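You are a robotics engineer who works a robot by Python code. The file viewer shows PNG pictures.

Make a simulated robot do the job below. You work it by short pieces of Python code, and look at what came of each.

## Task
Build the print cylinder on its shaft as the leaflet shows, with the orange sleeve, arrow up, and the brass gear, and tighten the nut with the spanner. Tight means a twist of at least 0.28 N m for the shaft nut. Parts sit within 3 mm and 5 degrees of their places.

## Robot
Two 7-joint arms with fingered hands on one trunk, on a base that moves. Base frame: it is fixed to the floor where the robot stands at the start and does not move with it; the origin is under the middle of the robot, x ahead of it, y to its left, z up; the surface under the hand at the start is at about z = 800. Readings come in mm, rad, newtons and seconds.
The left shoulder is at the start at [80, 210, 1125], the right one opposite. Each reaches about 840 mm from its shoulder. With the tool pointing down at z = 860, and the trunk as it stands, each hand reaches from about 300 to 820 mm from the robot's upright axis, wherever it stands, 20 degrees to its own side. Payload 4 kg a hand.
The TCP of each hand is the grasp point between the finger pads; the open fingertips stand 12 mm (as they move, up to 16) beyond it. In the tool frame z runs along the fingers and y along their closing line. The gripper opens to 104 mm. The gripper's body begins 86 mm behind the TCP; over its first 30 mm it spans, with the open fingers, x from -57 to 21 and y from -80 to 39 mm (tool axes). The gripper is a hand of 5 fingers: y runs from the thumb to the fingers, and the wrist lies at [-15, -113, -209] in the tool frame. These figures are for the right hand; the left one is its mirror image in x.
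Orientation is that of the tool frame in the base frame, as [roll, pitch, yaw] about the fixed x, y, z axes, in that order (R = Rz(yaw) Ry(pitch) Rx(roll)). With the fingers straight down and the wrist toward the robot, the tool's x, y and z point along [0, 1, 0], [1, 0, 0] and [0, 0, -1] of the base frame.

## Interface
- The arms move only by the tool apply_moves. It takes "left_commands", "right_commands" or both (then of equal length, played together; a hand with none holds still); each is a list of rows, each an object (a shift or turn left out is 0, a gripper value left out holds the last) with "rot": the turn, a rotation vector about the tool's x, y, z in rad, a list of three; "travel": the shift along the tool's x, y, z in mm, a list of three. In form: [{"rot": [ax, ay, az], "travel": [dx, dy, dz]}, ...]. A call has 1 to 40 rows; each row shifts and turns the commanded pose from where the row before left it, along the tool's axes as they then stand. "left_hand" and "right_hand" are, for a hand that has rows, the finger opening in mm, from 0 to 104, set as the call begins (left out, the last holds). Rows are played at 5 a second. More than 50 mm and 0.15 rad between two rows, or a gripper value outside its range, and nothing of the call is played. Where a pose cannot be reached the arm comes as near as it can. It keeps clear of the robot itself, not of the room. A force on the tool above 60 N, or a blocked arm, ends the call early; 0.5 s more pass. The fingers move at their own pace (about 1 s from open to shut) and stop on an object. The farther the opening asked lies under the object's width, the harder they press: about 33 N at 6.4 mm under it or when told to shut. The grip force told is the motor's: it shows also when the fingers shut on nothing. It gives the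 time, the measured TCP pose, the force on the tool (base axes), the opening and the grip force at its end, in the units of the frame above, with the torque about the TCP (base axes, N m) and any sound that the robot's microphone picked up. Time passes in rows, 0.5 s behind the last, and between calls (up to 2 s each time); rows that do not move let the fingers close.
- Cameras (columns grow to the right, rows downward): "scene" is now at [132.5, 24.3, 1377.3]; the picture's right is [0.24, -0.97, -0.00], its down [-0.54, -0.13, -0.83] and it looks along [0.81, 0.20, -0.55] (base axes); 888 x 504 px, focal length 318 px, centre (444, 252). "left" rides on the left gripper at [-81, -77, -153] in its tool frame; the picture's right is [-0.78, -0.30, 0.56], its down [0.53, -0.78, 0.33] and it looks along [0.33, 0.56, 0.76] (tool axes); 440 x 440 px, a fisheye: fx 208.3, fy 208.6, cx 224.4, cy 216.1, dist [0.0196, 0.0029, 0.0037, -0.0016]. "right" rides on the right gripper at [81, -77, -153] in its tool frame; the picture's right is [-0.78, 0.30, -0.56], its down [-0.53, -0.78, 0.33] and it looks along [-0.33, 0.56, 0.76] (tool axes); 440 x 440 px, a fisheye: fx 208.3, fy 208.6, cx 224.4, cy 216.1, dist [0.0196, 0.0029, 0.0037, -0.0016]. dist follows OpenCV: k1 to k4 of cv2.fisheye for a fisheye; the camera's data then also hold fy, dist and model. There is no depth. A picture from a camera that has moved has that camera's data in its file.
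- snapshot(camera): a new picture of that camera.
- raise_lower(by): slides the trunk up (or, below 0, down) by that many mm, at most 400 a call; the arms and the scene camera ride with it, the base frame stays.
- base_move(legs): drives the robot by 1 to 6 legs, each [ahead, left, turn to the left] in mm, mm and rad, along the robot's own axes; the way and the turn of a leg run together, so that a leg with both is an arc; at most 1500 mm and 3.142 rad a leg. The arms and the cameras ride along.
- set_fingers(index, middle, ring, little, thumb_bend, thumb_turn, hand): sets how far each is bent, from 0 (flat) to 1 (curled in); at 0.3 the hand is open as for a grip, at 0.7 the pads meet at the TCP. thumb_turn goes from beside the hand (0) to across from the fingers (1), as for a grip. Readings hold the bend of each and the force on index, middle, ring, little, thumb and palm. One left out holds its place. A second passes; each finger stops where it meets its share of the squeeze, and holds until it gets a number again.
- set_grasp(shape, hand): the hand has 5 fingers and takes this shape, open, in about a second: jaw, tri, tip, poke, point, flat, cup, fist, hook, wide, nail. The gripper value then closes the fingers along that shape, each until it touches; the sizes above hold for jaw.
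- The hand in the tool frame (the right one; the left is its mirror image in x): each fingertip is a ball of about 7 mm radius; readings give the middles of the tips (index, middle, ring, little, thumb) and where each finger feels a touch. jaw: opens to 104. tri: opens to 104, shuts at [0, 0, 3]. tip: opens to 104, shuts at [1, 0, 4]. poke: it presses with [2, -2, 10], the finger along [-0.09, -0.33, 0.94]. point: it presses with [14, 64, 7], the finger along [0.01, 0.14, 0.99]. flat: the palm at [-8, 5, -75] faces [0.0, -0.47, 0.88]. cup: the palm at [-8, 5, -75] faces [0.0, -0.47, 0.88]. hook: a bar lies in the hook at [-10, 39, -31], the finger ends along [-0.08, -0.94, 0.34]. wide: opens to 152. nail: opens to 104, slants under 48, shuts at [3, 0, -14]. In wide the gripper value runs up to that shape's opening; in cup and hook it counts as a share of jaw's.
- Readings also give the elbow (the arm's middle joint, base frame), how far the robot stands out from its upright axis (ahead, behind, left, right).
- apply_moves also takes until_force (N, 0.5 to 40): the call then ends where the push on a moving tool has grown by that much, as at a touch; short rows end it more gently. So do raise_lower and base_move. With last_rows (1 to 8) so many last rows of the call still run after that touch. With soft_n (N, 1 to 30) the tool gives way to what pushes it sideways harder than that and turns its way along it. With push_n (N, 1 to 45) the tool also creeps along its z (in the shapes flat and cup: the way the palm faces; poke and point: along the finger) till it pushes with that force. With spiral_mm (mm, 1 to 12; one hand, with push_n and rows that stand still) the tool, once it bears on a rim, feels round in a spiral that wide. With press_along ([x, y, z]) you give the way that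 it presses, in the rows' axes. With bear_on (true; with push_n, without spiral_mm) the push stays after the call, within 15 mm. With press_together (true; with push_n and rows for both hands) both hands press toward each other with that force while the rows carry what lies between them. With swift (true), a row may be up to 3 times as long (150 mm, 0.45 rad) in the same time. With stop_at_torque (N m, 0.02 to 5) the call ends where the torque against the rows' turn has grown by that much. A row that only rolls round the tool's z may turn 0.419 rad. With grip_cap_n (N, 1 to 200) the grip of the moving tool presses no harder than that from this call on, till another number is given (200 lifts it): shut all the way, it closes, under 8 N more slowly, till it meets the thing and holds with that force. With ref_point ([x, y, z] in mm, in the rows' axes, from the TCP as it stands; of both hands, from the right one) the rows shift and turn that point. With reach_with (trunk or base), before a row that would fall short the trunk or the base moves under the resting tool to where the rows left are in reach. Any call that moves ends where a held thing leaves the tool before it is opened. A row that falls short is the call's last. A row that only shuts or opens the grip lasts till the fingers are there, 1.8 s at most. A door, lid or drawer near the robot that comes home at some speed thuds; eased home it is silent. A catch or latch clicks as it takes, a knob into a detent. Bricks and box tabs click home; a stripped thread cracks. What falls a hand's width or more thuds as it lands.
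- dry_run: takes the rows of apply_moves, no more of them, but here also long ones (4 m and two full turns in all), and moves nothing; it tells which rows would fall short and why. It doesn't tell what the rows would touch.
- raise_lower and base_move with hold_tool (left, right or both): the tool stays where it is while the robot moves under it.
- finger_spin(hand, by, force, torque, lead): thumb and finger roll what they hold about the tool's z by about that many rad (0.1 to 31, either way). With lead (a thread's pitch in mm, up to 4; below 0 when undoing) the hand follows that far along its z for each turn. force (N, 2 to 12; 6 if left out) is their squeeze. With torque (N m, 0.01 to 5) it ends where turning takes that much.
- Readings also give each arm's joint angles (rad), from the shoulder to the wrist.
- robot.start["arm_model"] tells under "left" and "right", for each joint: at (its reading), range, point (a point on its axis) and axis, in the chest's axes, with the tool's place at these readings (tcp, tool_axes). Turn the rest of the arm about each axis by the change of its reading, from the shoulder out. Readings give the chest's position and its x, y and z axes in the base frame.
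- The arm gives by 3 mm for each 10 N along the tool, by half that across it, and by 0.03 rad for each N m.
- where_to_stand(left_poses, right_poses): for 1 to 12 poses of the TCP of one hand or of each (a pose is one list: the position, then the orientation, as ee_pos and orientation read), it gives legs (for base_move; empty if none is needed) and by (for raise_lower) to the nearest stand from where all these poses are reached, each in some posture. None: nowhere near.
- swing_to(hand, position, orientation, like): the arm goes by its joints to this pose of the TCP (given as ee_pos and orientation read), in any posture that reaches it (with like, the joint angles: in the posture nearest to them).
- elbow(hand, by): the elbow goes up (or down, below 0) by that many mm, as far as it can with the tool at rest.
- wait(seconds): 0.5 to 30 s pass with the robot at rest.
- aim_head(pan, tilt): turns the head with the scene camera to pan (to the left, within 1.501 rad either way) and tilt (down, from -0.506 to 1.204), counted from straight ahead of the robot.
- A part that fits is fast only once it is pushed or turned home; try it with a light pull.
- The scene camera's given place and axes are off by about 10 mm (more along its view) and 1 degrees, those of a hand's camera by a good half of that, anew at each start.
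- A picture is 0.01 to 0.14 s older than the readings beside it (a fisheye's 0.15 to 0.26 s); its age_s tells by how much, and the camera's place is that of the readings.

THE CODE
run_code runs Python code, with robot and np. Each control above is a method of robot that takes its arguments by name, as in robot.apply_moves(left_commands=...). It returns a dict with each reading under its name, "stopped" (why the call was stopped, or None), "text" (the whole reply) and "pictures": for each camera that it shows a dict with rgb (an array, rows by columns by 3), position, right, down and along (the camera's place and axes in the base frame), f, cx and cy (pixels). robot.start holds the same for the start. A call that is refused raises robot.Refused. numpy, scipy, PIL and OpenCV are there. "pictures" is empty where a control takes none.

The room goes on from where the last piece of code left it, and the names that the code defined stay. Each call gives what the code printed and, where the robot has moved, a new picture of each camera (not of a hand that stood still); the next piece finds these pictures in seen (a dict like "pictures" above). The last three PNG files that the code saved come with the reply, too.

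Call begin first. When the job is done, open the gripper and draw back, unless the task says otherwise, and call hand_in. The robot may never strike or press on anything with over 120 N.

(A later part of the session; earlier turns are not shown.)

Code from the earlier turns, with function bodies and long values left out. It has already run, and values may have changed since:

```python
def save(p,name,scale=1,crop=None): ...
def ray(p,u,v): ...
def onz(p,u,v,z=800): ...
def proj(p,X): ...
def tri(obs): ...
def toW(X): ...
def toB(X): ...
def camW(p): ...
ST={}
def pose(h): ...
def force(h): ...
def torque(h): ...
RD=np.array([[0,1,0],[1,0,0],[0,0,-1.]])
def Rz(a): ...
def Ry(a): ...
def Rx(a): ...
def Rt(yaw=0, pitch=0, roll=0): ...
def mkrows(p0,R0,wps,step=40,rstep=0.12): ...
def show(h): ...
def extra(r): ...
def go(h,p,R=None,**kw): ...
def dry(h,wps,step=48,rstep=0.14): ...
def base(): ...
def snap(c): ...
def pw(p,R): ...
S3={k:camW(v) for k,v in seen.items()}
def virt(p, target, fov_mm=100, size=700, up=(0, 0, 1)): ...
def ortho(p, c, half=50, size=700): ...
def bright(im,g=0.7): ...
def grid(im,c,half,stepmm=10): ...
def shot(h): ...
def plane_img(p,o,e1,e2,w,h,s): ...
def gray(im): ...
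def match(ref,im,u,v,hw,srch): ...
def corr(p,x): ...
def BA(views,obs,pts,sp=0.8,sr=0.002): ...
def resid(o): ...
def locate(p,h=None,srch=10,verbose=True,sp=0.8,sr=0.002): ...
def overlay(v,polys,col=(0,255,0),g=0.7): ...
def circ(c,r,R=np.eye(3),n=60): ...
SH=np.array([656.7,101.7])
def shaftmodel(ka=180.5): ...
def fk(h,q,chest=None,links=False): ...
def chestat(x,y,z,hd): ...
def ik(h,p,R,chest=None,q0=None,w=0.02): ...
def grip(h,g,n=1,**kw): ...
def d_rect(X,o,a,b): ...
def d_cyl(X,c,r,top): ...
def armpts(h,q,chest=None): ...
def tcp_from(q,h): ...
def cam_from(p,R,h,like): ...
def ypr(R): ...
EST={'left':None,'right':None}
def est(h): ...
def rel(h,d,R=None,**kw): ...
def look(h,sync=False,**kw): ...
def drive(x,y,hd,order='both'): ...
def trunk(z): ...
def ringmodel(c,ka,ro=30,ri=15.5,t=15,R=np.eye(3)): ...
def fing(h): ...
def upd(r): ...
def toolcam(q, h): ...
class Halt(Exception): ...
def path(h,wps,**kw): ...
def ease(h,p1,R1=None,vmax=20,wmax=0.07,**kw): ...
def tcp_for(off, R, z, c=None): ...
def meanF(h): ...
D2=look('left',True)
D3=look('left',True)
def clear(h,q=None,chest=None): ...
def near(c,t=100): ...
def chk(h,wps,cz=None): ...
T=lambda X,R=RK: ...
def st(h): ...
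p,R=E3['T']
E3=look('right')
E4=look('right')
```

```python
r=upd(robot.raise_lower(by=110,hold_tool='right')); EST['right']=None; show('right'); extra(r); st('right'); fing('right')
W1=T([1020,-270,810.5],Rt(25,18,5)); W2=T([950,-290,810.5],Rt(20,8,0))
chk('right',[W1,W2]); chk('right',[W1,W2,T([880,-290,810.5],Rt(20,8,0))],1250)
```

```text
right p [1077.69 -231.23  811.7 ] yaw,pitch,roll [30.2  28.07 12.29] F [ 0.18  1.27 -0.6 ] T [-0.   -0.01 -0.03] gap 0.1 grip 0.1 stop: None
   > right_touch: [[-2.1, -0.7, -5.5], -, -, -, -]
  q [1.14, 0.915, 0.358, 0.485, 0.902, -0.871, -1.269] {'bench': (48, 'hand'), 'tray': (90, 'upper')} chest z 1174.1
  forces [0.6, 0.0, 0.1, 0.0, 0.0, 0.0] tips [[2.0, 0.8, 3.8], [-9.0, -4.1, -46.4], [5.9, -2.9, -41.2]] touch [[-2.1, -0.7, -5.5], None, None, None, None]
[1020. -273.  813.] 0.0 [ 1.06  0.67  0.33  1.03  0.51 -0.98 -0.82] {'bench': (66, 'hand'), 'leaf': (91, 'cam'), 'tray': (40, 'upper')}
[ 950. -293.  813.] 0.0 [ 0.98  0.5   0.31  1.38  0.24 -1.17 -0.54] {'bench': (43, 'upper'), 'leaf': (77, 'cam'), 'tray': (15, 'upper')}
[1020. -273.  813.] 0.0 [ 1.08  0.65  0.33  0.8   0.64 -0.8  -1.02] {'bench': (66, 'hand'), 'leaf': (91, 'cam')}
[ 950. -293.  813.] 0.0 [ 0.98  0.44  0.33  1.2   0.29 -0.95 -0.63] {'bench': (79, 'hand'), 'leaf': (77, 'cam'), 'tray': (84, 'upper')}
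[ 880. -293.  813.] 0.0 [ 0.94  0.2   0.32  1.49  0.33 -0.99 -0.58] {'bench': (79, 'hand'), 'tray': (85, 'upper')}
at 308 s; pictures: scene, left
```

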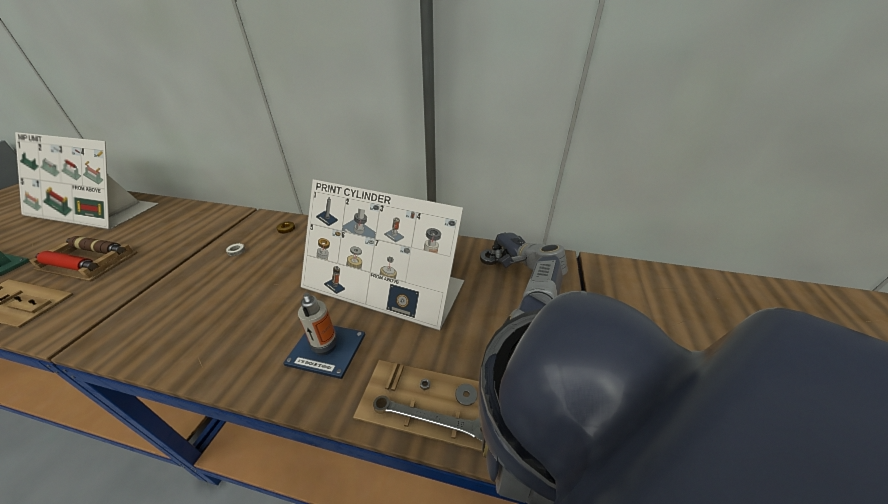

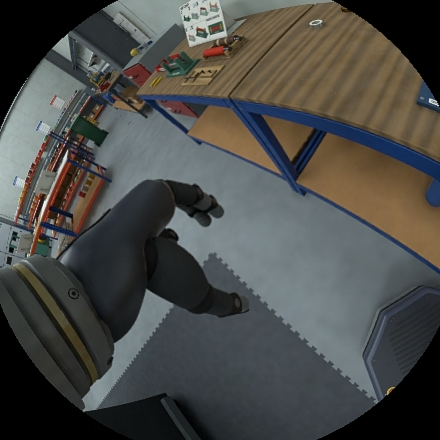

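```python
r=go('right',*T([1025,-285,810.5],Rt(25,20,5)),step=4,until_force=6,tail=1); st('right')
r=upd(robot.raise_lower(by=95,hold_tool='right')); EST['right']=None; show('right'); st('right')
r=go('right',*T([930,-330,810.5],Rt(20,15,0)),step=4,until_force=6,tail=1); st('right'); fing('right')
assert not r['stopped']
r=go('right',*T([800,-345,810.5],Rt(20,12,0)),step=4,until_force=6,tail=1); st('right'); fing('right')
rel('right',[4,0,0],tail=1,quiet=True)
rel('right',[0,0,80],step=10,tail=1)
r=upd(robot.set_grasp(shape='tri',hand='right')); grip('right',78,3)
E5=look('right')
save(grid(bright(ortho(E5,[808,-343,815.5],50,800),0.6),[808,-343],50),'a.png')
```

```text
right p [1025.54 -288.03  813.1 ] yaw,pitch,roll [24.72 20.08  4.94] F [ 1.31 -0.96 -0.6 ] T [0.03 0.03 0.02] gap 0.1 grip 0.1 stop: None
   > right_touch: [[0.5, -6.8, -3.1], -, -, -, -]
   > right joints allow a turn about the tool's z of: [2.443, -1.047]
  q [1.121, 0.66, 0.288, 1.016, 0.597, -0.963, -0.874] {'bench': (65, 'hand'), 'tray': (39, 'upper')} chest z 1174.1
right p [1024.47 -288.21  811.4 ] yaw,pitch,roll [24.75 20.08  4.88] F [ 0.12 -0.57  0.2 ] T [ 0.03 -0.   -0.01] gap 0.1 grip 0.1 stop: None
  q [1.141, 0.66, 0.323, 0.702, 0.777, -0.752, -1.182] {'bench': (63, 'hand')} chest z 1266.2
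right p [ 929.87 -333.55  815.3 ] yaw,pitch,roll [20.01 14.64 -0.  ] F [0.86 0.4  0.2 ] T [-0.01  0.01  0.  ] gap 0.1 grip 0.0 stop: None
   > right_touch: [[2.2, -6.9, 0.5], -, -, -, -]
   > right joints allow a turn about the tool's z of: [2.967, -1.745]
  q [1.098, 0.312, 0.326, 1.251, 0.553, -0.862, -0.88] {'bench': (73, 'hand'), 'tray': (93, 'upper')} chest z 1266.2
  forces [0.8, 0.0, 0.1, 0.0, 0.0, 0.0] tips [[2.2, -1.2, 3.4], [-9.0, -4.1, -46.4], [6.3, -3.9, -41.5]] touch [[2.2, -6.9, 0.5], None, None, None, None]
right p [ 797.64 -349.49  814.7 ] yaw,pitch,roll [19.89 11.61  0.  ] F [0.22 0.21 0.3 ] T [-0.01  0.02 -0.01] gap 0.1 grip 0.1 stop: None
   > right joints allow a turn about the tool's z of: [4.189, -3.316]
  q [1.091, -0.084, 0.358, 1.676, 0.63, -0.962, -0.85] {'bench': (77, 'hand'), 'tray': (81, 'hand')} chest z 1266.5
  forces [0.2, 0.0, 0.0, 0.0, 0.1, 0.1] tips [[2.6, -2.9, 1.8], [-9.0, -4.1, -46.4], [5.5, -2.8, -41.4]] touch None
right p [ 805.35 -349.66  895.9 ] yaw,pitch,roll [19.89 11.61  0.  ] F [-0.17 -0.99 -0.3 ] T [0.01 0.01 0.01] gap 0.1 grip 0.1 stop: None
   > right joints allow a turn about the tool's z of: [4.189, -3.491]
locate n 8 med 0.04 d [-0.26  0.09 -0.48  0.13  0.01 -0.05]
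  true tcp [ 804.54 -348.2   894.82] [19.99 11.62  0.04] | est [ 803.81 -347.73  893.33] [20. 12.  0.]
at 334 s; pictures: scene, right, left, a.png
```

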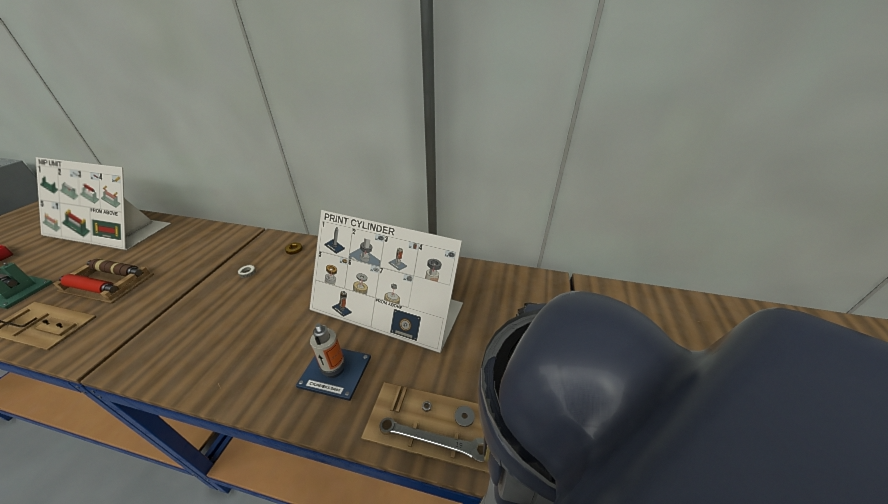

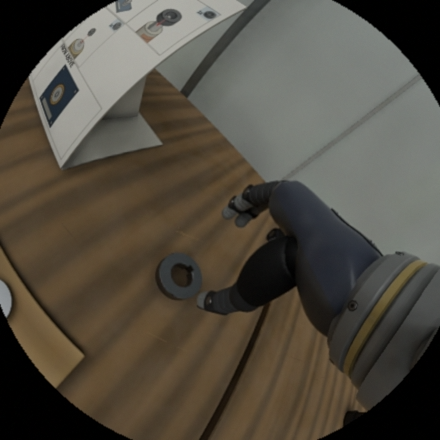

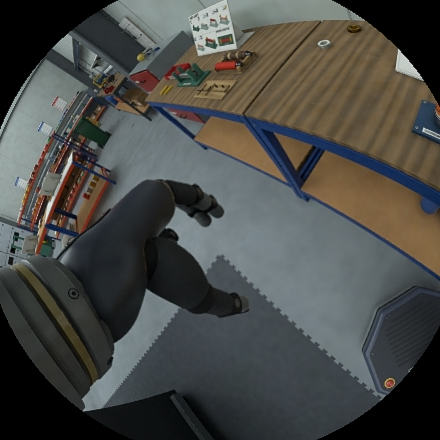

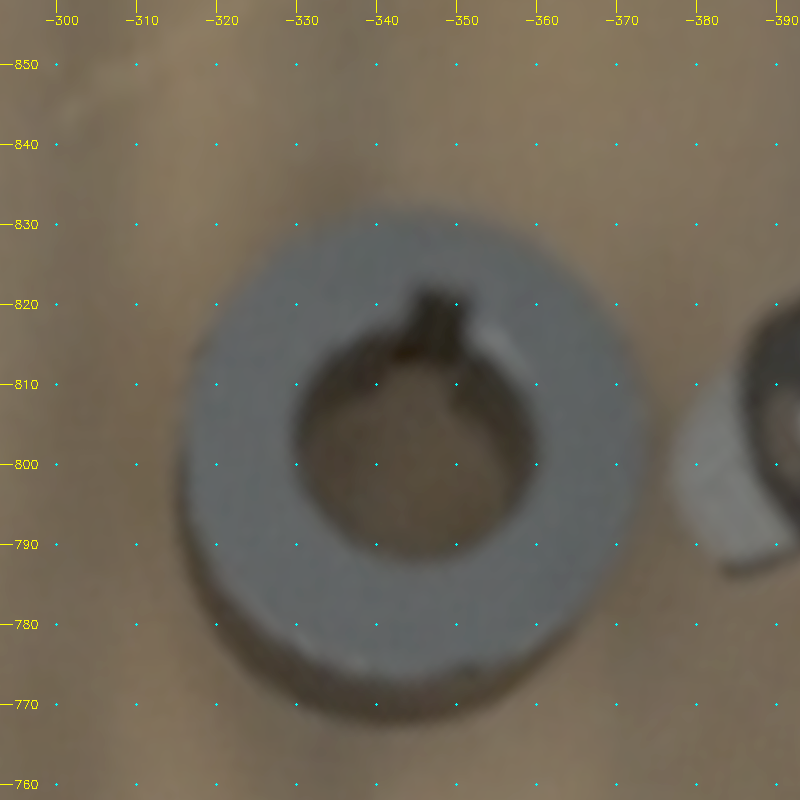

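```python
ease('right',[780,-380,1050],Rt(40,5),vmax=30,quiet=True); st('right')
trunk(1300)
drive(120,-250,64.8); 
r=upd(robot.base_move(legs=[[0,0,float(np.radians(20-base()[1]))]])); EST['left']=EST['right']=None
r=upd(robot.aim_head(pan=-0.3,tilt=0.8))
show('left');show('right');print(base())
c2=np.array([802.5,-345.])
chk('right',[([*c2,900],Rt(60,0)),([*c2,812],Rt(60,0)),([*c2,812],Rt(20,0)),([*c2,812],Rt(-30,0)),([*c2,812],Rt(70,0)),([*SH,1020],Rt(-8,0)),([*SH,945],Rt(-8,0))],1250)
```

```text
q [1.658, 0.553, -0.033, 1.916, 0.778, -2.011, -0.682] {} chest z 1269.2
base (array([ 195.05, -310.83, 1297.6 ]), np.float64(64.78112284610351)) None
stopped None
base (array([ 119.77, -247.76, 1298.4 ]), np.float64(64.84283234404737))
left p [ 473.9   156.96 1121.1 ] yaw,pitch,roll [20.58 -0.09  0.23] F [ 0.34 -0.51 -0.5 ] T [0.04 0.03 0.03] gap 82.1 grip 0.1 stop: None
right p [ 489.1  -715.11 1081.7 ] yaw,pitch,roll [-4.67  4.73  0.46] F [-0.62  0.66 -0.5 ] T [-0.02 -0.03 -0.02] gap 76.9 grip 0.2 stop: None
(array([ 123.07, -250.98, 1298.6 ]), np.float64(20.02273982186589))
[ 802. -345.  900.] 0.0 [ 0.59  0.83 -0.38  0.97  0.81 -1.39 -0.97] {}
[ 802. -345.  812.] 0.0 [ 0.56  0.78 -0.37  0.76  0.84 -1.18 -1.14] {'bench': (83, 'hand')}
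[ 802. -345.  812.] 0.0 [ 0.46  0.55 -0.28  1.1   0.29 -1.   -0.25] {'bench': (84, 'hand'), 'tray': (98, 'hand')}
[ 802. -345.  812.] 0.0 [ 0.23  0.59 -0.29  1.04 -0.36 -1.21  0.97] {'bench': (84, 'hand'), 'leaf': (88, 'cam'), 'tray': (85, 'hand')}
[ 802. -345.  812.] 0.0 [ 0.42  0.85  0.    0.61  0.64 -1.31 -1.42] {'bench': (83, 'hand')}
[ 657.  102. 1020.] 0.0 [-0.69  1.45 -0.52  0.2  -0.11 -1.44  1.3 ] {}
[657. 102. 945.] 1.0 [-0.72  1.39 -0.53  0.05 -0.11 -1.26  1.39] {'shaft': (36, 'hand')}
at 343 s; pictures: scene, right, left
```

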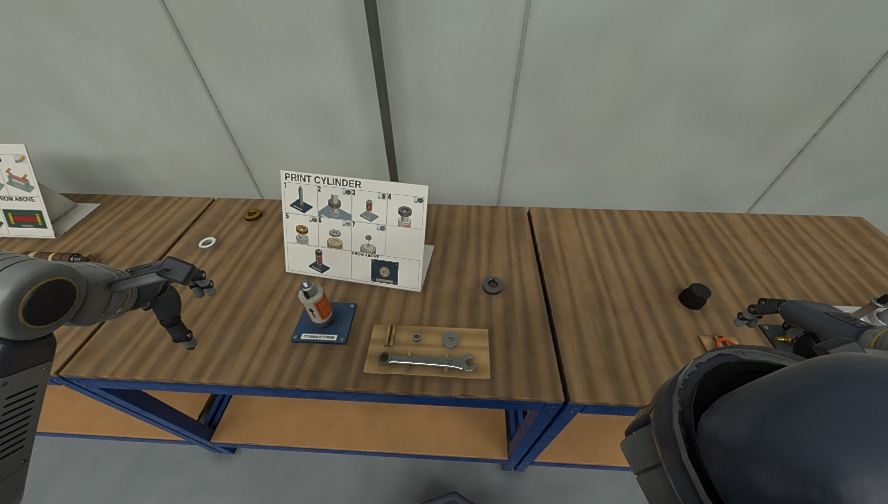

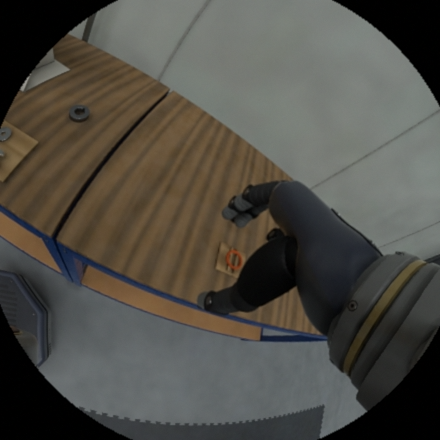

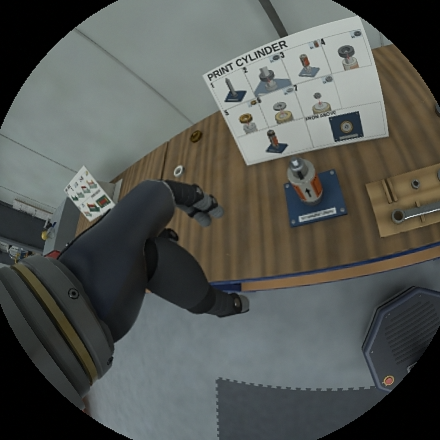

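```python
trunk(1250)
ease('right',[*c2,930],Rt(60,0),vmax=35,wmax=.12,tail=1); st('right')
ease('right',[*c2,850],Rt(60,0),tail=3,quiet=True)
E5=look('right',True)
save(grid(bright(ortho(E5,[*c2,815.5],50,600),0.6),c2,50),'a.png')
def pick_ring(h,c,R,zs=822,cap=26,g=30):
    go(h,[*c,zs],R,step=8,quiet=True)
    r=go(h,[*c,807],R,step=1.5,until_force=2.5); 
    assert r['stopped'] and pose(h)[0][2]<815
    r=grip(h,g,6,grip_cap_n=cap); show(h); fing(h)
```

```text
base (array([ 121.99, -251.44, 1252.  ]), np.float64(20.02273982186589)) None
right p [ 803.17 -342.66  932.3 ] yaw,pitch,roll [60.17 -0.02 -0.17] F [-0.57 -0.26 -0.4 ] T [0.02 0.03 0.02] gap 76.9 grip 0.1 stop: None
   > right joints allow a turn about the tool's z of: [2.967, -0.873]
  q [0.654, 0.883, -0.501, 1.038, 0.897, -1.422, -0.887] {} chest z 1250.2
locate n 17 med 0.08 d [ 0.15 -0.73  0.6   0.08  0.16 -0.02]
  true tcp [ 801.54 -343.37  850.92] [60.36  0.02 -0.26] | est [ 802.5 -345.   850. ] [60. -0.  0.]
at 353 s; pictures: scene, right, left, a.png
```

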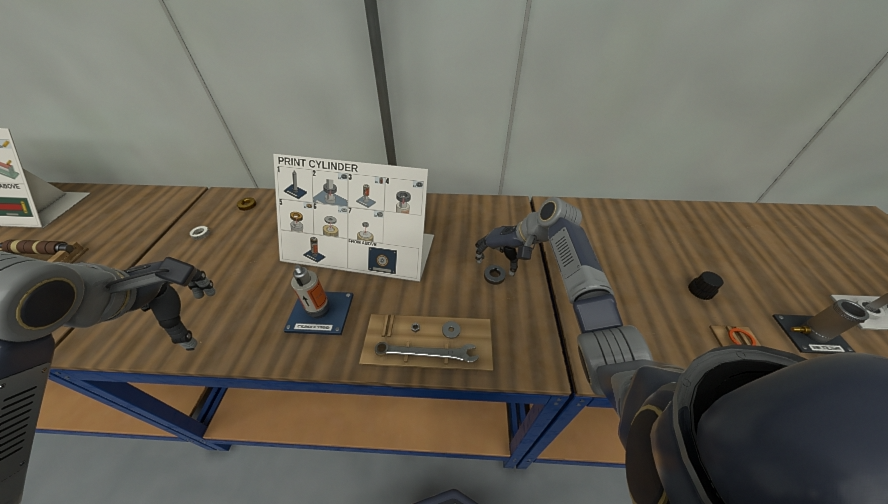

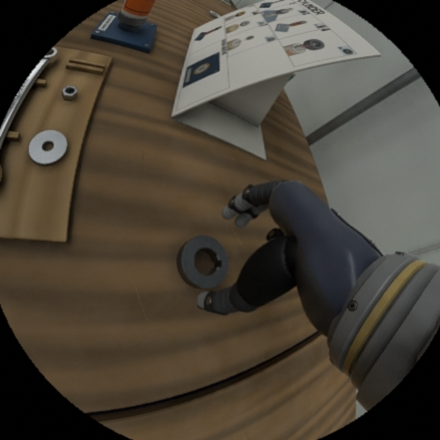

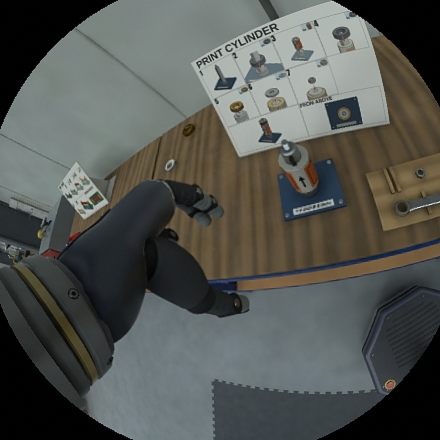

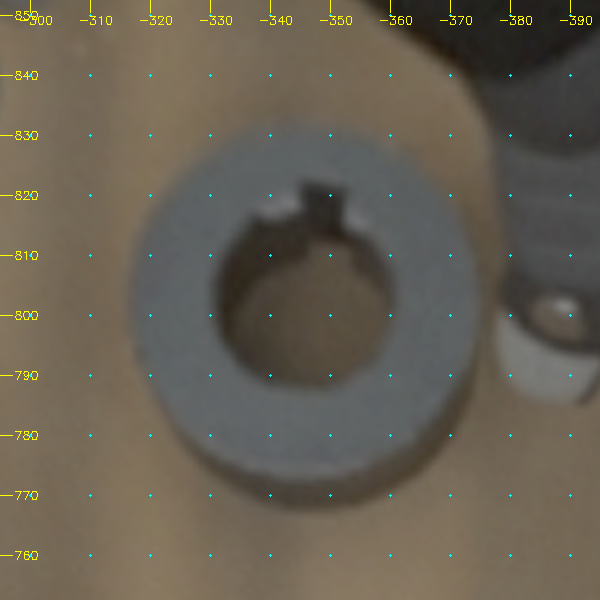

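```python
c2=np.array([802.6,-345.6])
pick_ring('right',c2,Rt(60,0))
p,R=est('right'); z0=p[2]
go('right',[*c2,z0+6],R,step=2,tail=2); fing('right')
ease('right',[*c2,z0+6],Rt(-30,0),wmax=0.08); st('right')
r=go('right',[*c2,z0-3],Rt(-30,0),step=1,until_force=4)
grip('right',78,4,grip_cap_n=200)
go('right',[*c2,850],Rt(-30,0),step=10,quiet=True)
ease('right',[*c2,850],Rt(60,0),wmax=0.12,tail=3)
E5=look('right',True)
save(grid(bright(ortho(E5,[*c2,815.5],50,600),0.6),c2,50),'a.png')
```

```text
right p [ 804.29 -347.51  811.1 ] yaw,pitch,roll [59.89  0.44  0.06] F [-0.13  0.43  0.8 ] T [ 0.03 -0.05 -0.02] gap 76.9 grip 0.1 stop: stopped in row 10 (right hand): the force on the tool changed by as much as was asked; the commanded pose now lies on the row's line, as far along as the tool got
   > right_touch: [-, [-11.9, 47.2, 12.3], -, -, -]
   > right joints allow a turn about the tool's z of: [2.618, -0.524]
   > stopped in row 10 (right hand): the force on the tool changed by as much as was asked; the commanded pose now lies on the row's line, as far along as the tool got
right p [ 803.73 -347.07  811.2 ] yaw,pitch,roll [59.94  0.15  0.06] F [-0.22 -0.35  2.3 ] T [ 0.01 -0.01 -0.03] gap 45.8 grip 25.8 stop: None
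  forces [13.6, 12.6, 0.0, 0.0, 26.5, 0.0] tips [[9.3, 31.4, 3.1], [-9.0, 31.6, 4.0], [0.0, -34.1, 3.2]] touch [[7.3, 28.0, 3.9], [-7.7, 27.8, 4.2], None, None, [-0.6, -30.8, 3.7]]
right p [ 801.29 -345.93  816.2 ] yaw,pitch,roll [59.94  0.15  0.17] F [ 0.08  0.21 -2.8 ] T [-0.03 -0.03 -0.01] gap 45.4 grip 26.0 stop: None
   > left_mean force: [0.15, -0.02, -0.29]
   > right_mean force: [-0.03, -0.15, -2.5]
   > right_touch: [[8.0, 28.1, 4.3], [-6.9, 28.4, 3.6], -, -, [-0.1, -28.2, 2.6]]
   > right joints allow a turn about the tool's z of: [2.618, -0.524]
  forces [13.4, 12.2, 0.0, 0.0, 25.6, 0.0] tips [[9.3, 31.4, 3.1], [-9.0, 31.6, 4.0], [0.0, -34.1, 3.2]] touch [[8.0, 28.1, 4.3], [-6.9, 28.4, 3.6], None, None, [-0.1, -28.2, 2.6]]
right p [ 802.17 -344.96  818.1 ] yaw,pitch,roll [-30.13  -0.09  -0.  ] F [ 0.27 -0.43 -2.8 ] T [-0.02 -0.01 -0.02] gap 44.6 grip 25.6 stop: None
   > right_touch: [[8.0, 27.9, 4.0], [-6.6, 28.3, 3.6], -, -, [-0.8, -28.5, 2.7]]
   > right joints allow a turn about the tool's z of: [1.047, -2.094]
  q [0.284, 0.595, -0.365, 1.07, -0.323, -1.243, 0.983] {'bench': (92, 'hand'), 'leaf': (91, 'cam'), 'tray': (91, 'hand')} chest z 1250.2
right p [ 802.88 -344.85  811.6 ] yaw,pitch,roll [-30.07   0.03  -0.11] F [ 0.37  0.48 -0.8 ] T [-0.02 -0.02  0.03] gap 44.7 grip 26.0 stop: stopped in row 9 (right hand): the force on the tool changed by as much as was asked; the commanded pose now lies on the row's line, as far along as the tool got
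   > right_touch: [[8.2, 27.7, 3.9], [-7.9, 28.0, 3.9], -, -, [-0.2, -30.1, 3.2]]
   > right joints allow a turn about the tool's z of: [1.047, -2.094]
   > stopped in row 9 (right hand): the force on the tool changed by as much as was asked; the commanded pose now lies on the row's line, as far along as the tool got
right p [ 802.45 -345.12  848.8 ] yaw,pitch,roll [59.89 -0.15  0.  ] F [-0.7   0.16  0.6 ] T [-0.03  0.02  0.05] gap 77.7 grip 0.0 stop: None
   > left_mean force: [0.11, -0.11, -0.14]
   > right_mean force: [-0.02, 0.05, -0.21]
   > right joints allow a turn about the tool's z of: [2.618, -0.698]
locate n 17 med 0.11 d [-1.63 -0.44  0.2   0.03  0.02 -0.02]
  true tcp [ 801.27 -344.12  848.54] [59.89 -0.18 -0.11] | est [ 802.6 -345.6  850. ] [60. -0.  0.]
at 378 s; pictures: scene, a.png
```

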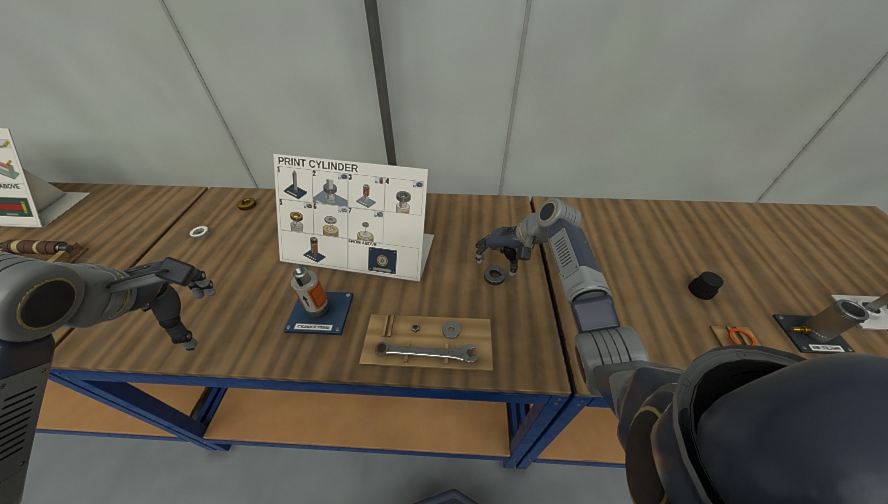

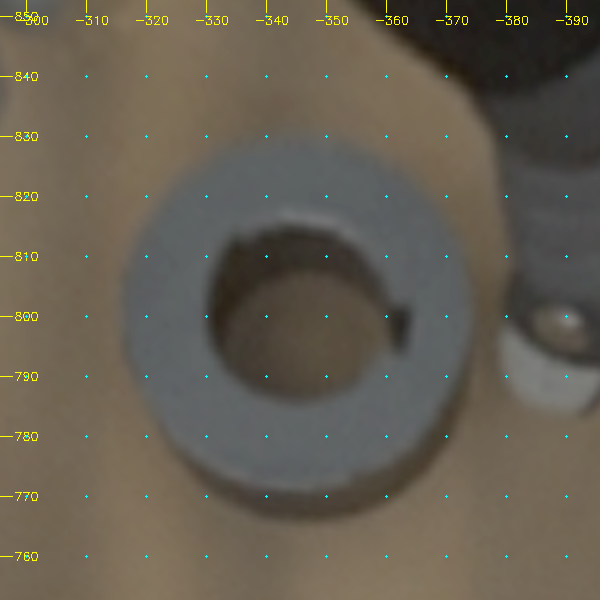

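```python
c2=np.array([800.6,-345.2])
pick_ring('right',c2,Rt(60,0))
rel('right',[0,0,8],step=3,tail=3); fing('right')
G=[snap('right')]
ease('right',[780,-345,830],Rt(30,0),vmax=12,quiet=True)
ease('right',[720,-330,1030],Rt(10,0),vmax=14); fing('right'); st('right')
G.append(snap('right'))
save(np.hstack([grid(bright(ortho(toolcam(b,'right'),[0,0,4],45,720),0.55),[0,0],45,5) for b in G]),'a.png')
```

```text
right p [ 802.1  -345.03  812.9 ] yaw,pitch,roll [60.    0.32  0.23] F [-0.42  0.3   0.7 ] T [0. 0. 0.] gap 77.6 grip 0.0 stop: stopped in row 10 (right hand): the force on the tool changed by as much as was asked; the commanded pose now lies on the row's line, as far along as the tool got
   > right_touch: [-, [-12.3, 47.0, 12.1], -, -, -]
   > right joints allow a turn about the tool's z of: [2.618, -0.524]
   > stopped in row 10 (right hand): the force on the tool changed by as much as was asked; the commanded pose now lies on the row's line, as far along as the tool got
right p [ 801.99 -346.23  811.  ] yaw,pitch,roll [59.88  0.21  0.34] F [ 0.05 -0.64  1.9 ] T [ 0.    0.06 -0.06] gap 45.7 grip 26.0 stop: None
  forces [13.6, 12.0, 0.0, 0.0, 26.9, 0.1] tips [[9.5, 32.0, 4.4], [-7.4, 32.1, 4.0], [0.1, -34.1, 2.9]] touch [[8.8, 28.3, 4.0], [-6.7, 29.1, 4.2], None, None, [0.1, -29.0, 3.3]]
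right p [ 801.23 -345.57  818.3 ] yaw,pitch,roll [59.88  0.21  0.34] F [-0.66 -0.62 -2.2 ] T [ 0.03 -0.    0.  ] gap 45.9 grip 25.5 stop: None
   > left_mean force: [0.12, 0.44, 0.05]
   > right_mean force: [-0.27, 0.12, -2.43]
   > right_touch: [[9.1, 27.7, 4.1], [-7.2, 28.3, 3.8], -, -, [0.3, -28.9, 3.1]]
   > right joints allow a turn about the tool's z of: [2.618, -0.524]
  forces [14.0, 11.8, 0.0, 0.0, 25.9, 0.0] tips [[9.5, 32.0, 4.4], [-7.4, 32.1, 4.0], [0.1, -34.1, 2.9]] touch [[9.1, 27.7, 4.1], [-7.2, 28.3, 3.8], None, None, [0.3, -28.9, 3.1]]
right p [ 718.87 -327.99 1031.6 ] yaw,pitch,roll [10.1   0.03 -0.34] F [ 0.72  0.26 -2.  ] T [ 0.    0.   -0.03] gap 45.9 grip 25.9 stop: None
   > right_touch: [[7.7, 28.4, 3.7], [-6.7, 27.3, 4.8], -, -, [1.0, -28.5, 2.9]]
   > right joints allow a turn about the tool's z of: [3.142, -3.142]
  forces [14.5, 12.2, 0.1, 0.0, 26.0, 0.0] tips [[9.1, 31.2, 3.5], [-9.6, 32.1, 3.7], [0.1, -34.1, 2.9]] touch [[7.7, 28.4, 3.7], [-6.7, 27.3, 4.8], None, None, [1.0, -28.5, 2.9]]
  q [0.496, 0.695, -0.412, 1.785, 0.202, -1.77, 0.197] {} chest z 1250.5
at 393 s; pictures: scene, right, a.png
```

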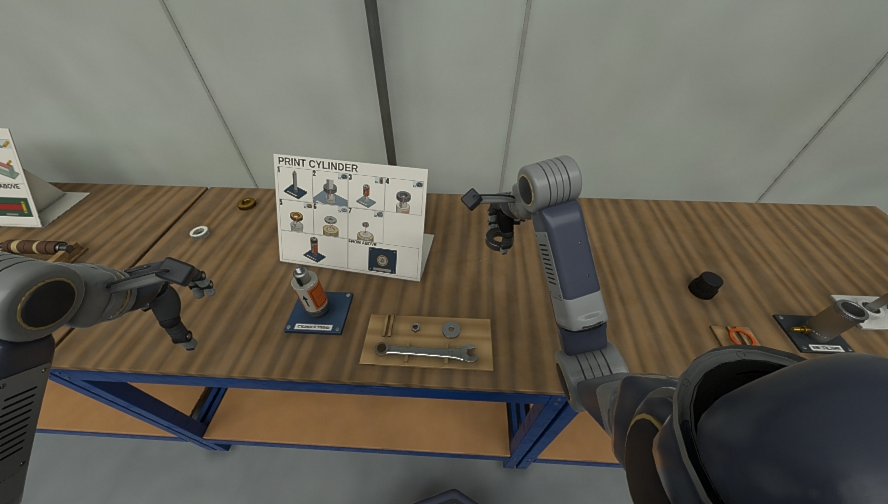

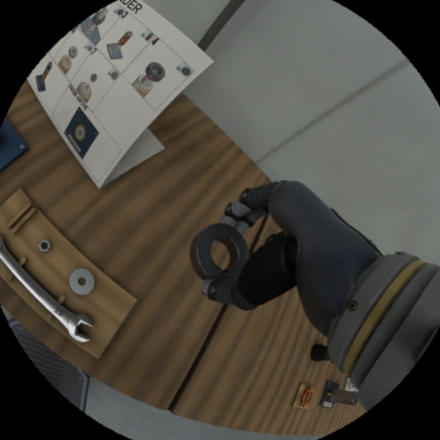

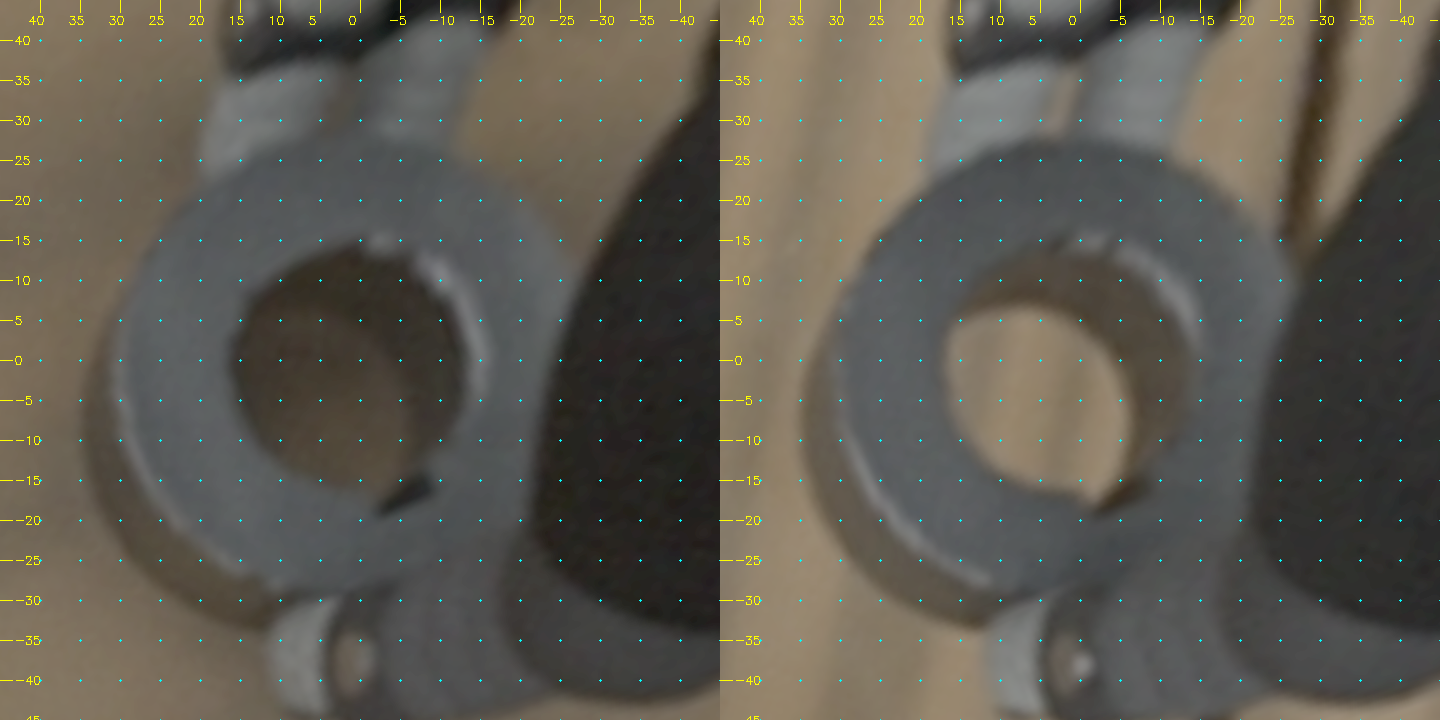

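```python
trunk(1280)
drive(60,170,20); fing('right'); show('right')
OFF=(-0.7,1.1); RP=Rt(-20,0)
chk('right',[(tcp_for(OFF,RP,z),RP) for z in(1040,945)])
ease('right',tcp_for(OFF,RP,1040),RP,vmax=20,quiet=True)
ease('right',tcp_for(OFF,RP,1000),RP,vmax=12,tail=2); st('right')
C1=look('right',True)
go('right',tcp_for(OFF,RP,982),RP,step=5,tail=2,until_force=4)
C1=look('right',True)
p,R=C1['T']; M=ringmodel(p+R@RD.T@np.array([*OFF,4]),181,ro=29,t=15,ri=15.4)
save(overlay(virt(C1,[*SH,975],90,900),M+shaftmodel()[:1]+shaftmodel()[4:],g=0.55),'a.png')
```

```text
> right_touch: [[8.3, 27.8, 3.5], [-7.3, 28.3, 3.8], -, -, [-0.2, -28.2, 3.2]]
base (array([ 123.79, -250.58, 1281.1 ]), np.float64(20.02273982186589)) None
   > right_touch: [[8.4, 28.1, 4.5], [-7.2, 27.9, 4.4], -, -, [0.0, -28.5, 3.3]]
stopped None
base (array([  57.88,  176.04, 1279.2 ]), np.float64(19.922680545413932))
  forces [14.5, 12.1, 0.0, 0.0, 26.0, 0.0] tips [[9.1, 31.2, 3.5], [-9.6, 32.1, 3.7], [1.2, -33.4, 3.3]] touch [[8.4, 28.1, 4.5], [-7.2, 27.9, 4.4], None, None, [0.0, -28.5, 3.3]]
right p [ 654.26   97.1  1060.1 ] yaw,pitch,roll [ 9.92  0.03 -0.46] F [-0.37 -0.62 -1.2 ] T [-0.05 -0.06 -0.04] gap 45.9 grip 26.4 stop: None
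[ 657.  100. 1040.] 0.0 [ 0.36  0.69 -0.47  1.7  -0.15 -1.85  0.71] {}
[657. 100. 945.] 0.0 [ 0.4   0.48 -0.51  1.62 -0.23 -1.58  0.76] {'shaft': (36, 'hand')}
right p [ 656.06  100.16 1000.1 ] yaw,pitch,roll [-20.04   0.09  -0.  ] F [ 0.37  0.48 -1.  ] T [-0.02  0.01  0.06] gap 45.9 grip 25.5 stop: None
   > left_mean force: [-0.06, 0.17, 0.33]
   > right_mean force: [-0.4, -0.12, -2.41]
   > right_touch: [[7.4, 27.7, 4.4], [-7.5, 28.2, 3.5], -, -, [0.0, -29.7, 3.6]]
   > right joints allow a turn about the tool's z of: [2.618, -3.665]
  q [0.365, 0.579, -0.473, 1.696, -0.197, -1.744, 0.717] {'shaft': (92, 'hand')} chest z 1279.3
locate n 25 med 0.08 d [-0.19 -0.21  0.23 -0.08  0.01 -0.1 ]
  true tcp [656.33  99.87 999.6 ] [-20.04   0.02  -0.03] | est [ 656.98  100.43 1000.  ] [-20.  -0.   0.]
right p [657.83 100.17 982.5 ] yaw,pitch,roll [-20.04   0.09  -0.  ] F [ 0.28 -0.01 -2.4 ] T [ 0.    0.   -0.01] gap 45.4 grip 25.8 stop: None
   > left_mean force: [-0.43, -0.04, -0.12]
   > right_mean force: [0.12, 0.01, -2.07]
   > right_touch: [[8.6, 28.2, 3.5], [-7.1, 27.1, 3.7], -, -, [-0.9, -29.2, 2.7]]
   > right joints allow a turn about the tool's z of: [2.618, -3.665]
locate n 24 med 0.06 d [ 0.38 -0.2  -0.43 -0.18  0.    0.06]
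  true tcp [657.04 100.38 982.63] [-20.09   0.05  -0.02] | est [656.98 100.43 982.  ] [-20.  -0.   0.]
at 404 s; pictures: scene, right, left, a.png
```

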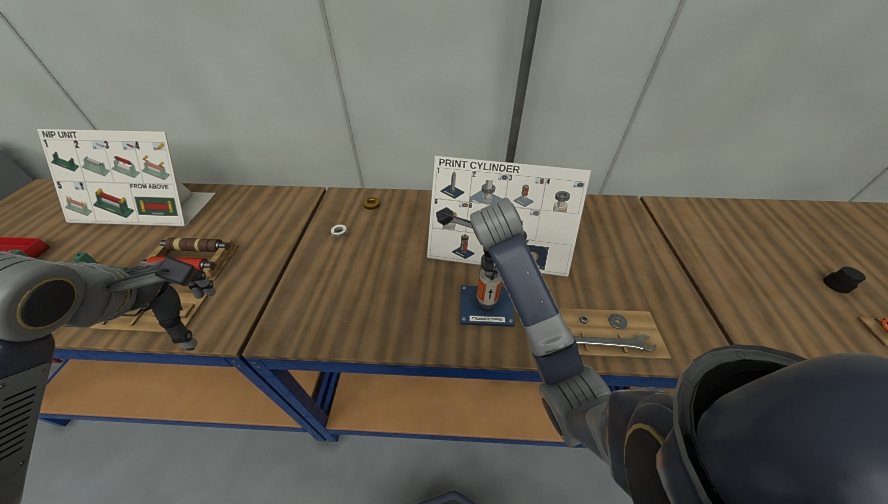

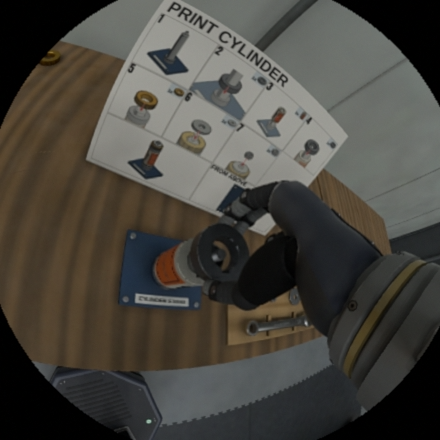

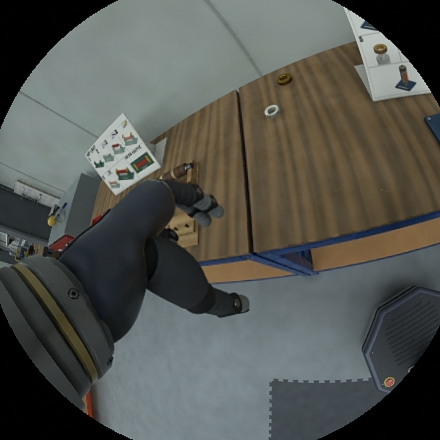

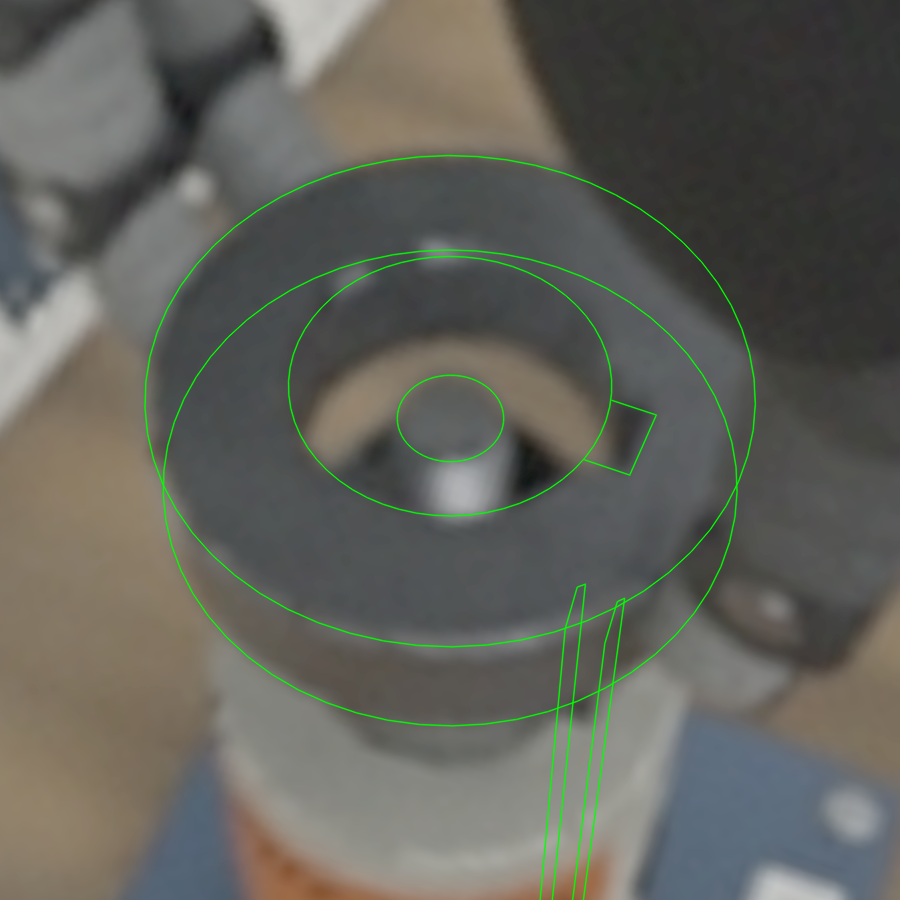

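```python
r=go('right',tcp_for(OFF,RP,943),RP,step=1.5,until_force=6,tail=2); fing('right')
C2=look('right')
save(overlay(virt(C2,[*SH,950],100,800),shaftmodel()[:1],g=0.55),'a.png')
```

```text
right p [655.12  99.69 948.2 ] yaw,pitch,roll [-19.99   0.49   0.06] F [0.08 2.4  0.1 ] T [ 0.03 -0.05  0.01] gap 44.7 grip 26.2 stop: stopped in row 26 (right hand): the force on the tool changed by as much as was asked; the commanded pose now lies on the row's line, as far along as the tool got
   > right_touch: [[7.5, 28.5, 4.1], [-7.3, 27.5, 4.5], -, -, [-1.4, -29.2, 2.8]]
   > right joints allow a turn about the tool's z of: [2.443, -3.665]
   > stopped in row 26 (right hand): the force on the tool changed by as much as was asked; the commanded pose now lies on the row's line, as far along as the tool got
  forces [13.5, 13.5, 0.0, 0.0, 26.2, 0.0] tips [[9.1, 31.2, 3.5], [-7.8, 31.9, 4.1], [-1.1, -34.2, 2.8]] touch [[7.5, 28.5, 4.1], [-7.3, 27.5, 4.5], None, None, [-1.4, -29.2, 2.8]]
locate n 24 med 0.07 d [-0.01 -0.5   0.04 -0.13 -0.11 -0.03]
  true tcp [657.02 100.64 948.13] [-20.12   0.37   0.02] | est [655.12  99.69 948.2 ] [-19.99   0.49   0.06]
at 409 s; pictures: scene, right, a.png
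```

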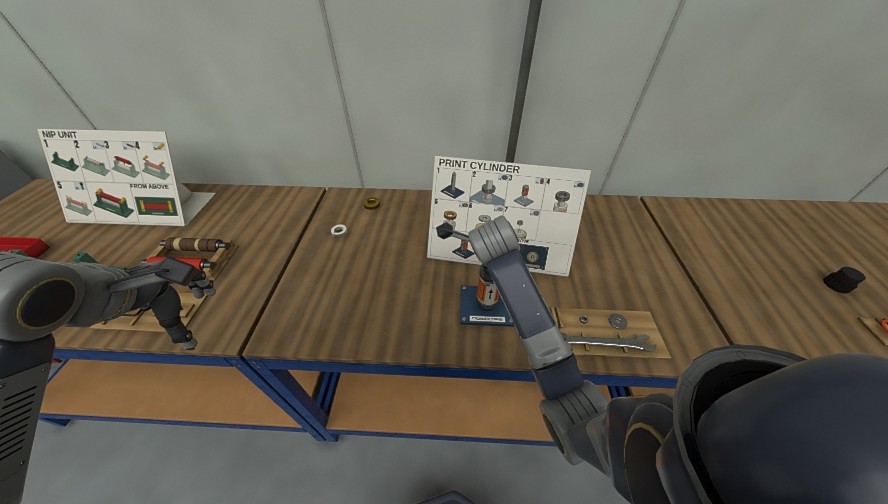

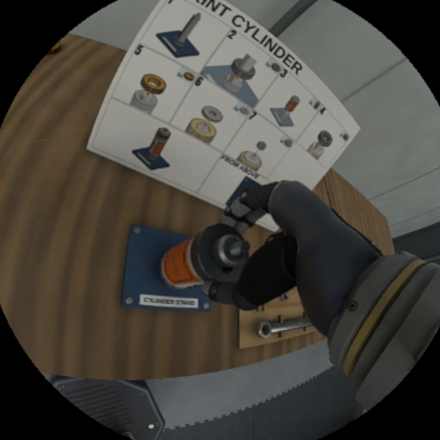

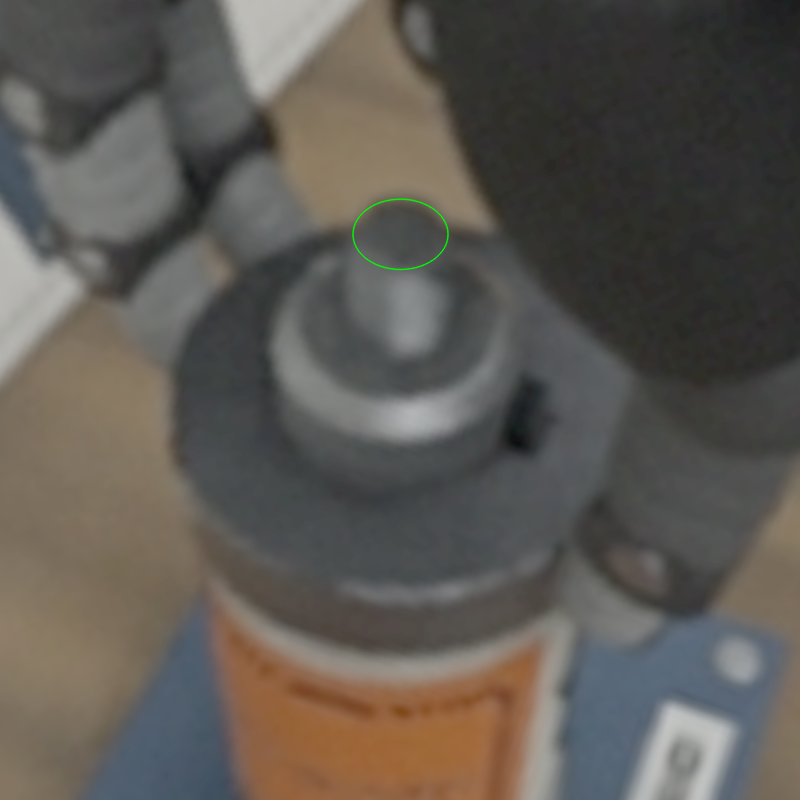

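```python
grip('right',78,4,grip_cap_n=200)
p,R=est('right')
go('right',[p[0],p[1],1020],R,step=12,until_force=6)
ease('right',[610,20,1110],Rt(15,3),vmax=30,quiet=True); st('right')
E6=look('right')
print(tri([(corr(camW(S3['left']) if False else D2,np.zeros(6)),197,182),(D3,247,98)]))
gc=np.array([1074,503.])
for hd in(-55,-65,-75):
  for by in (400,470):
    for cz in (1120,1170):
        ch=chestat(197,by,cz,hd); out=[]
        for yaw in(-25,0,25):
            q,e=ik('left',np.array([*gc,812]),Rt(yaw,0),ch,[1.3,1.0,0,0.7,0,-1.2,0]); out.append((round(e,1),q[[0,3]].round(2).tolist(),min(v[0] for v in clear('left',q,ch).values())))
        print(hd,by,cz,out)
```

```text
right p [ 658.24   99.73 1020.6 ] yaw,pitch,roll [-19.64  -0.03  -0.17] F [ 0.06 -0.36  0.2 ] T [ 0.01 -0.01 -0.02] gap 78.4 grip 0.1 stop: None
   > right joints allow a turn about the tool's z of: [2.618, -3.665]
  q [0.672, 0.71, -0.26, 1.99, 0.41, -1.953, -0.024] {} chest z 1280.7
locate n 22 med 0.06 d [-0.38 -0.5   0.61 -0.17  0.1   0.29]
  true tcp [ 611.24   21.85 1109.7 ] [14.54  3.02  0.24] | est [ 610.   20. 1110.] [15.  3.  0.]
(array([1068.62,  499.48,  811.73]), [array([-0. ,  0.2]), array([ 0.1, -0.2])])
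-55 400 1120 [(np.float64(0.0), [1.13, 0.36], 84), (np.float64(0.0), [1.08, 0.62], 84), (np.float64(0.0), [1.01, 0.61], 84)]
-55 400 1170 [(np.float64(0.0), [1.13, 0.19], 84), (np.float64(0.0), [1.08, 0.51], 84), (np.float64(0.0), [1.01, 0.5], 84)]
-55 470 1120 [(np.float64(0.0), [1.02, 0.47], 84), (np.float64(0.0), [0.96, 0.64], 84), (np.float64(0.0), [0.89, 0.58], 84)]
-55 470 1170 [(np.float64(0.0), [1.01, 0.33], 84), (np.float64(0.0), [0.96, 0.54], 84), (np.float64(0.0), [0.89, 0.46], 84)]
-65 400 1120 [(np.float64(0.0), [1.37, 0.34], 84), (np.float64(0.0), [1.31, 0.62], 84), (np.float64(0.0), [1.24, 0.65], 84)]
-65 400 1170 [(np.float64(0.0), [1.37, 0.15], 84), (np.float64(0.0), [1.31, 0.52], 84), (np.float64(0.0), [1.24, 0.54], 84)]
-65 470 1120 [(np.float64(0.0), [1.25, 0.5], 84), (np.float64(0.0), [1.2, 0.69], 84), (np.float64(0.0), [1.12, 0.66], 84)]
-65 470 1170 [(np.float64(0.0), [1.25, 0.37], 84), (np.float64(0.0), [1.19, 0.6], 84), (np.float64(0.0), [1.12, 0.56], 84)]
-75 400 1120 [(np.float64(0.0), [1.61, 0.14], 84), (np.float64(0.0), [1.54, 0.55], 84), (np.float64(0.0), [1.47, 0.6], 84)]
-75 400 1170 [(np.float64(5.2), [1.62, 0.05], 84), (np.float64(0.0), [1.54, 0.43], 84), (np.float64(0.0), [1.47, 0.49], 84)]
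-75 470 1120 [(np.float64(0.0), [1.48, 0.43], 84), (np.float64(0.0), [1.42, 0.66], 84), (np.float64(0.0), [1.35, 0.66], 84)]
-75 470 1170 [(np.float64(0.0), [1.49, 0.28], 84), (np.float64(0.0), [1.42, 0.56], 84), (np.float64(0.0), [1.35, 0.56], 84)]
at 418 s; pictures: scene, right
```

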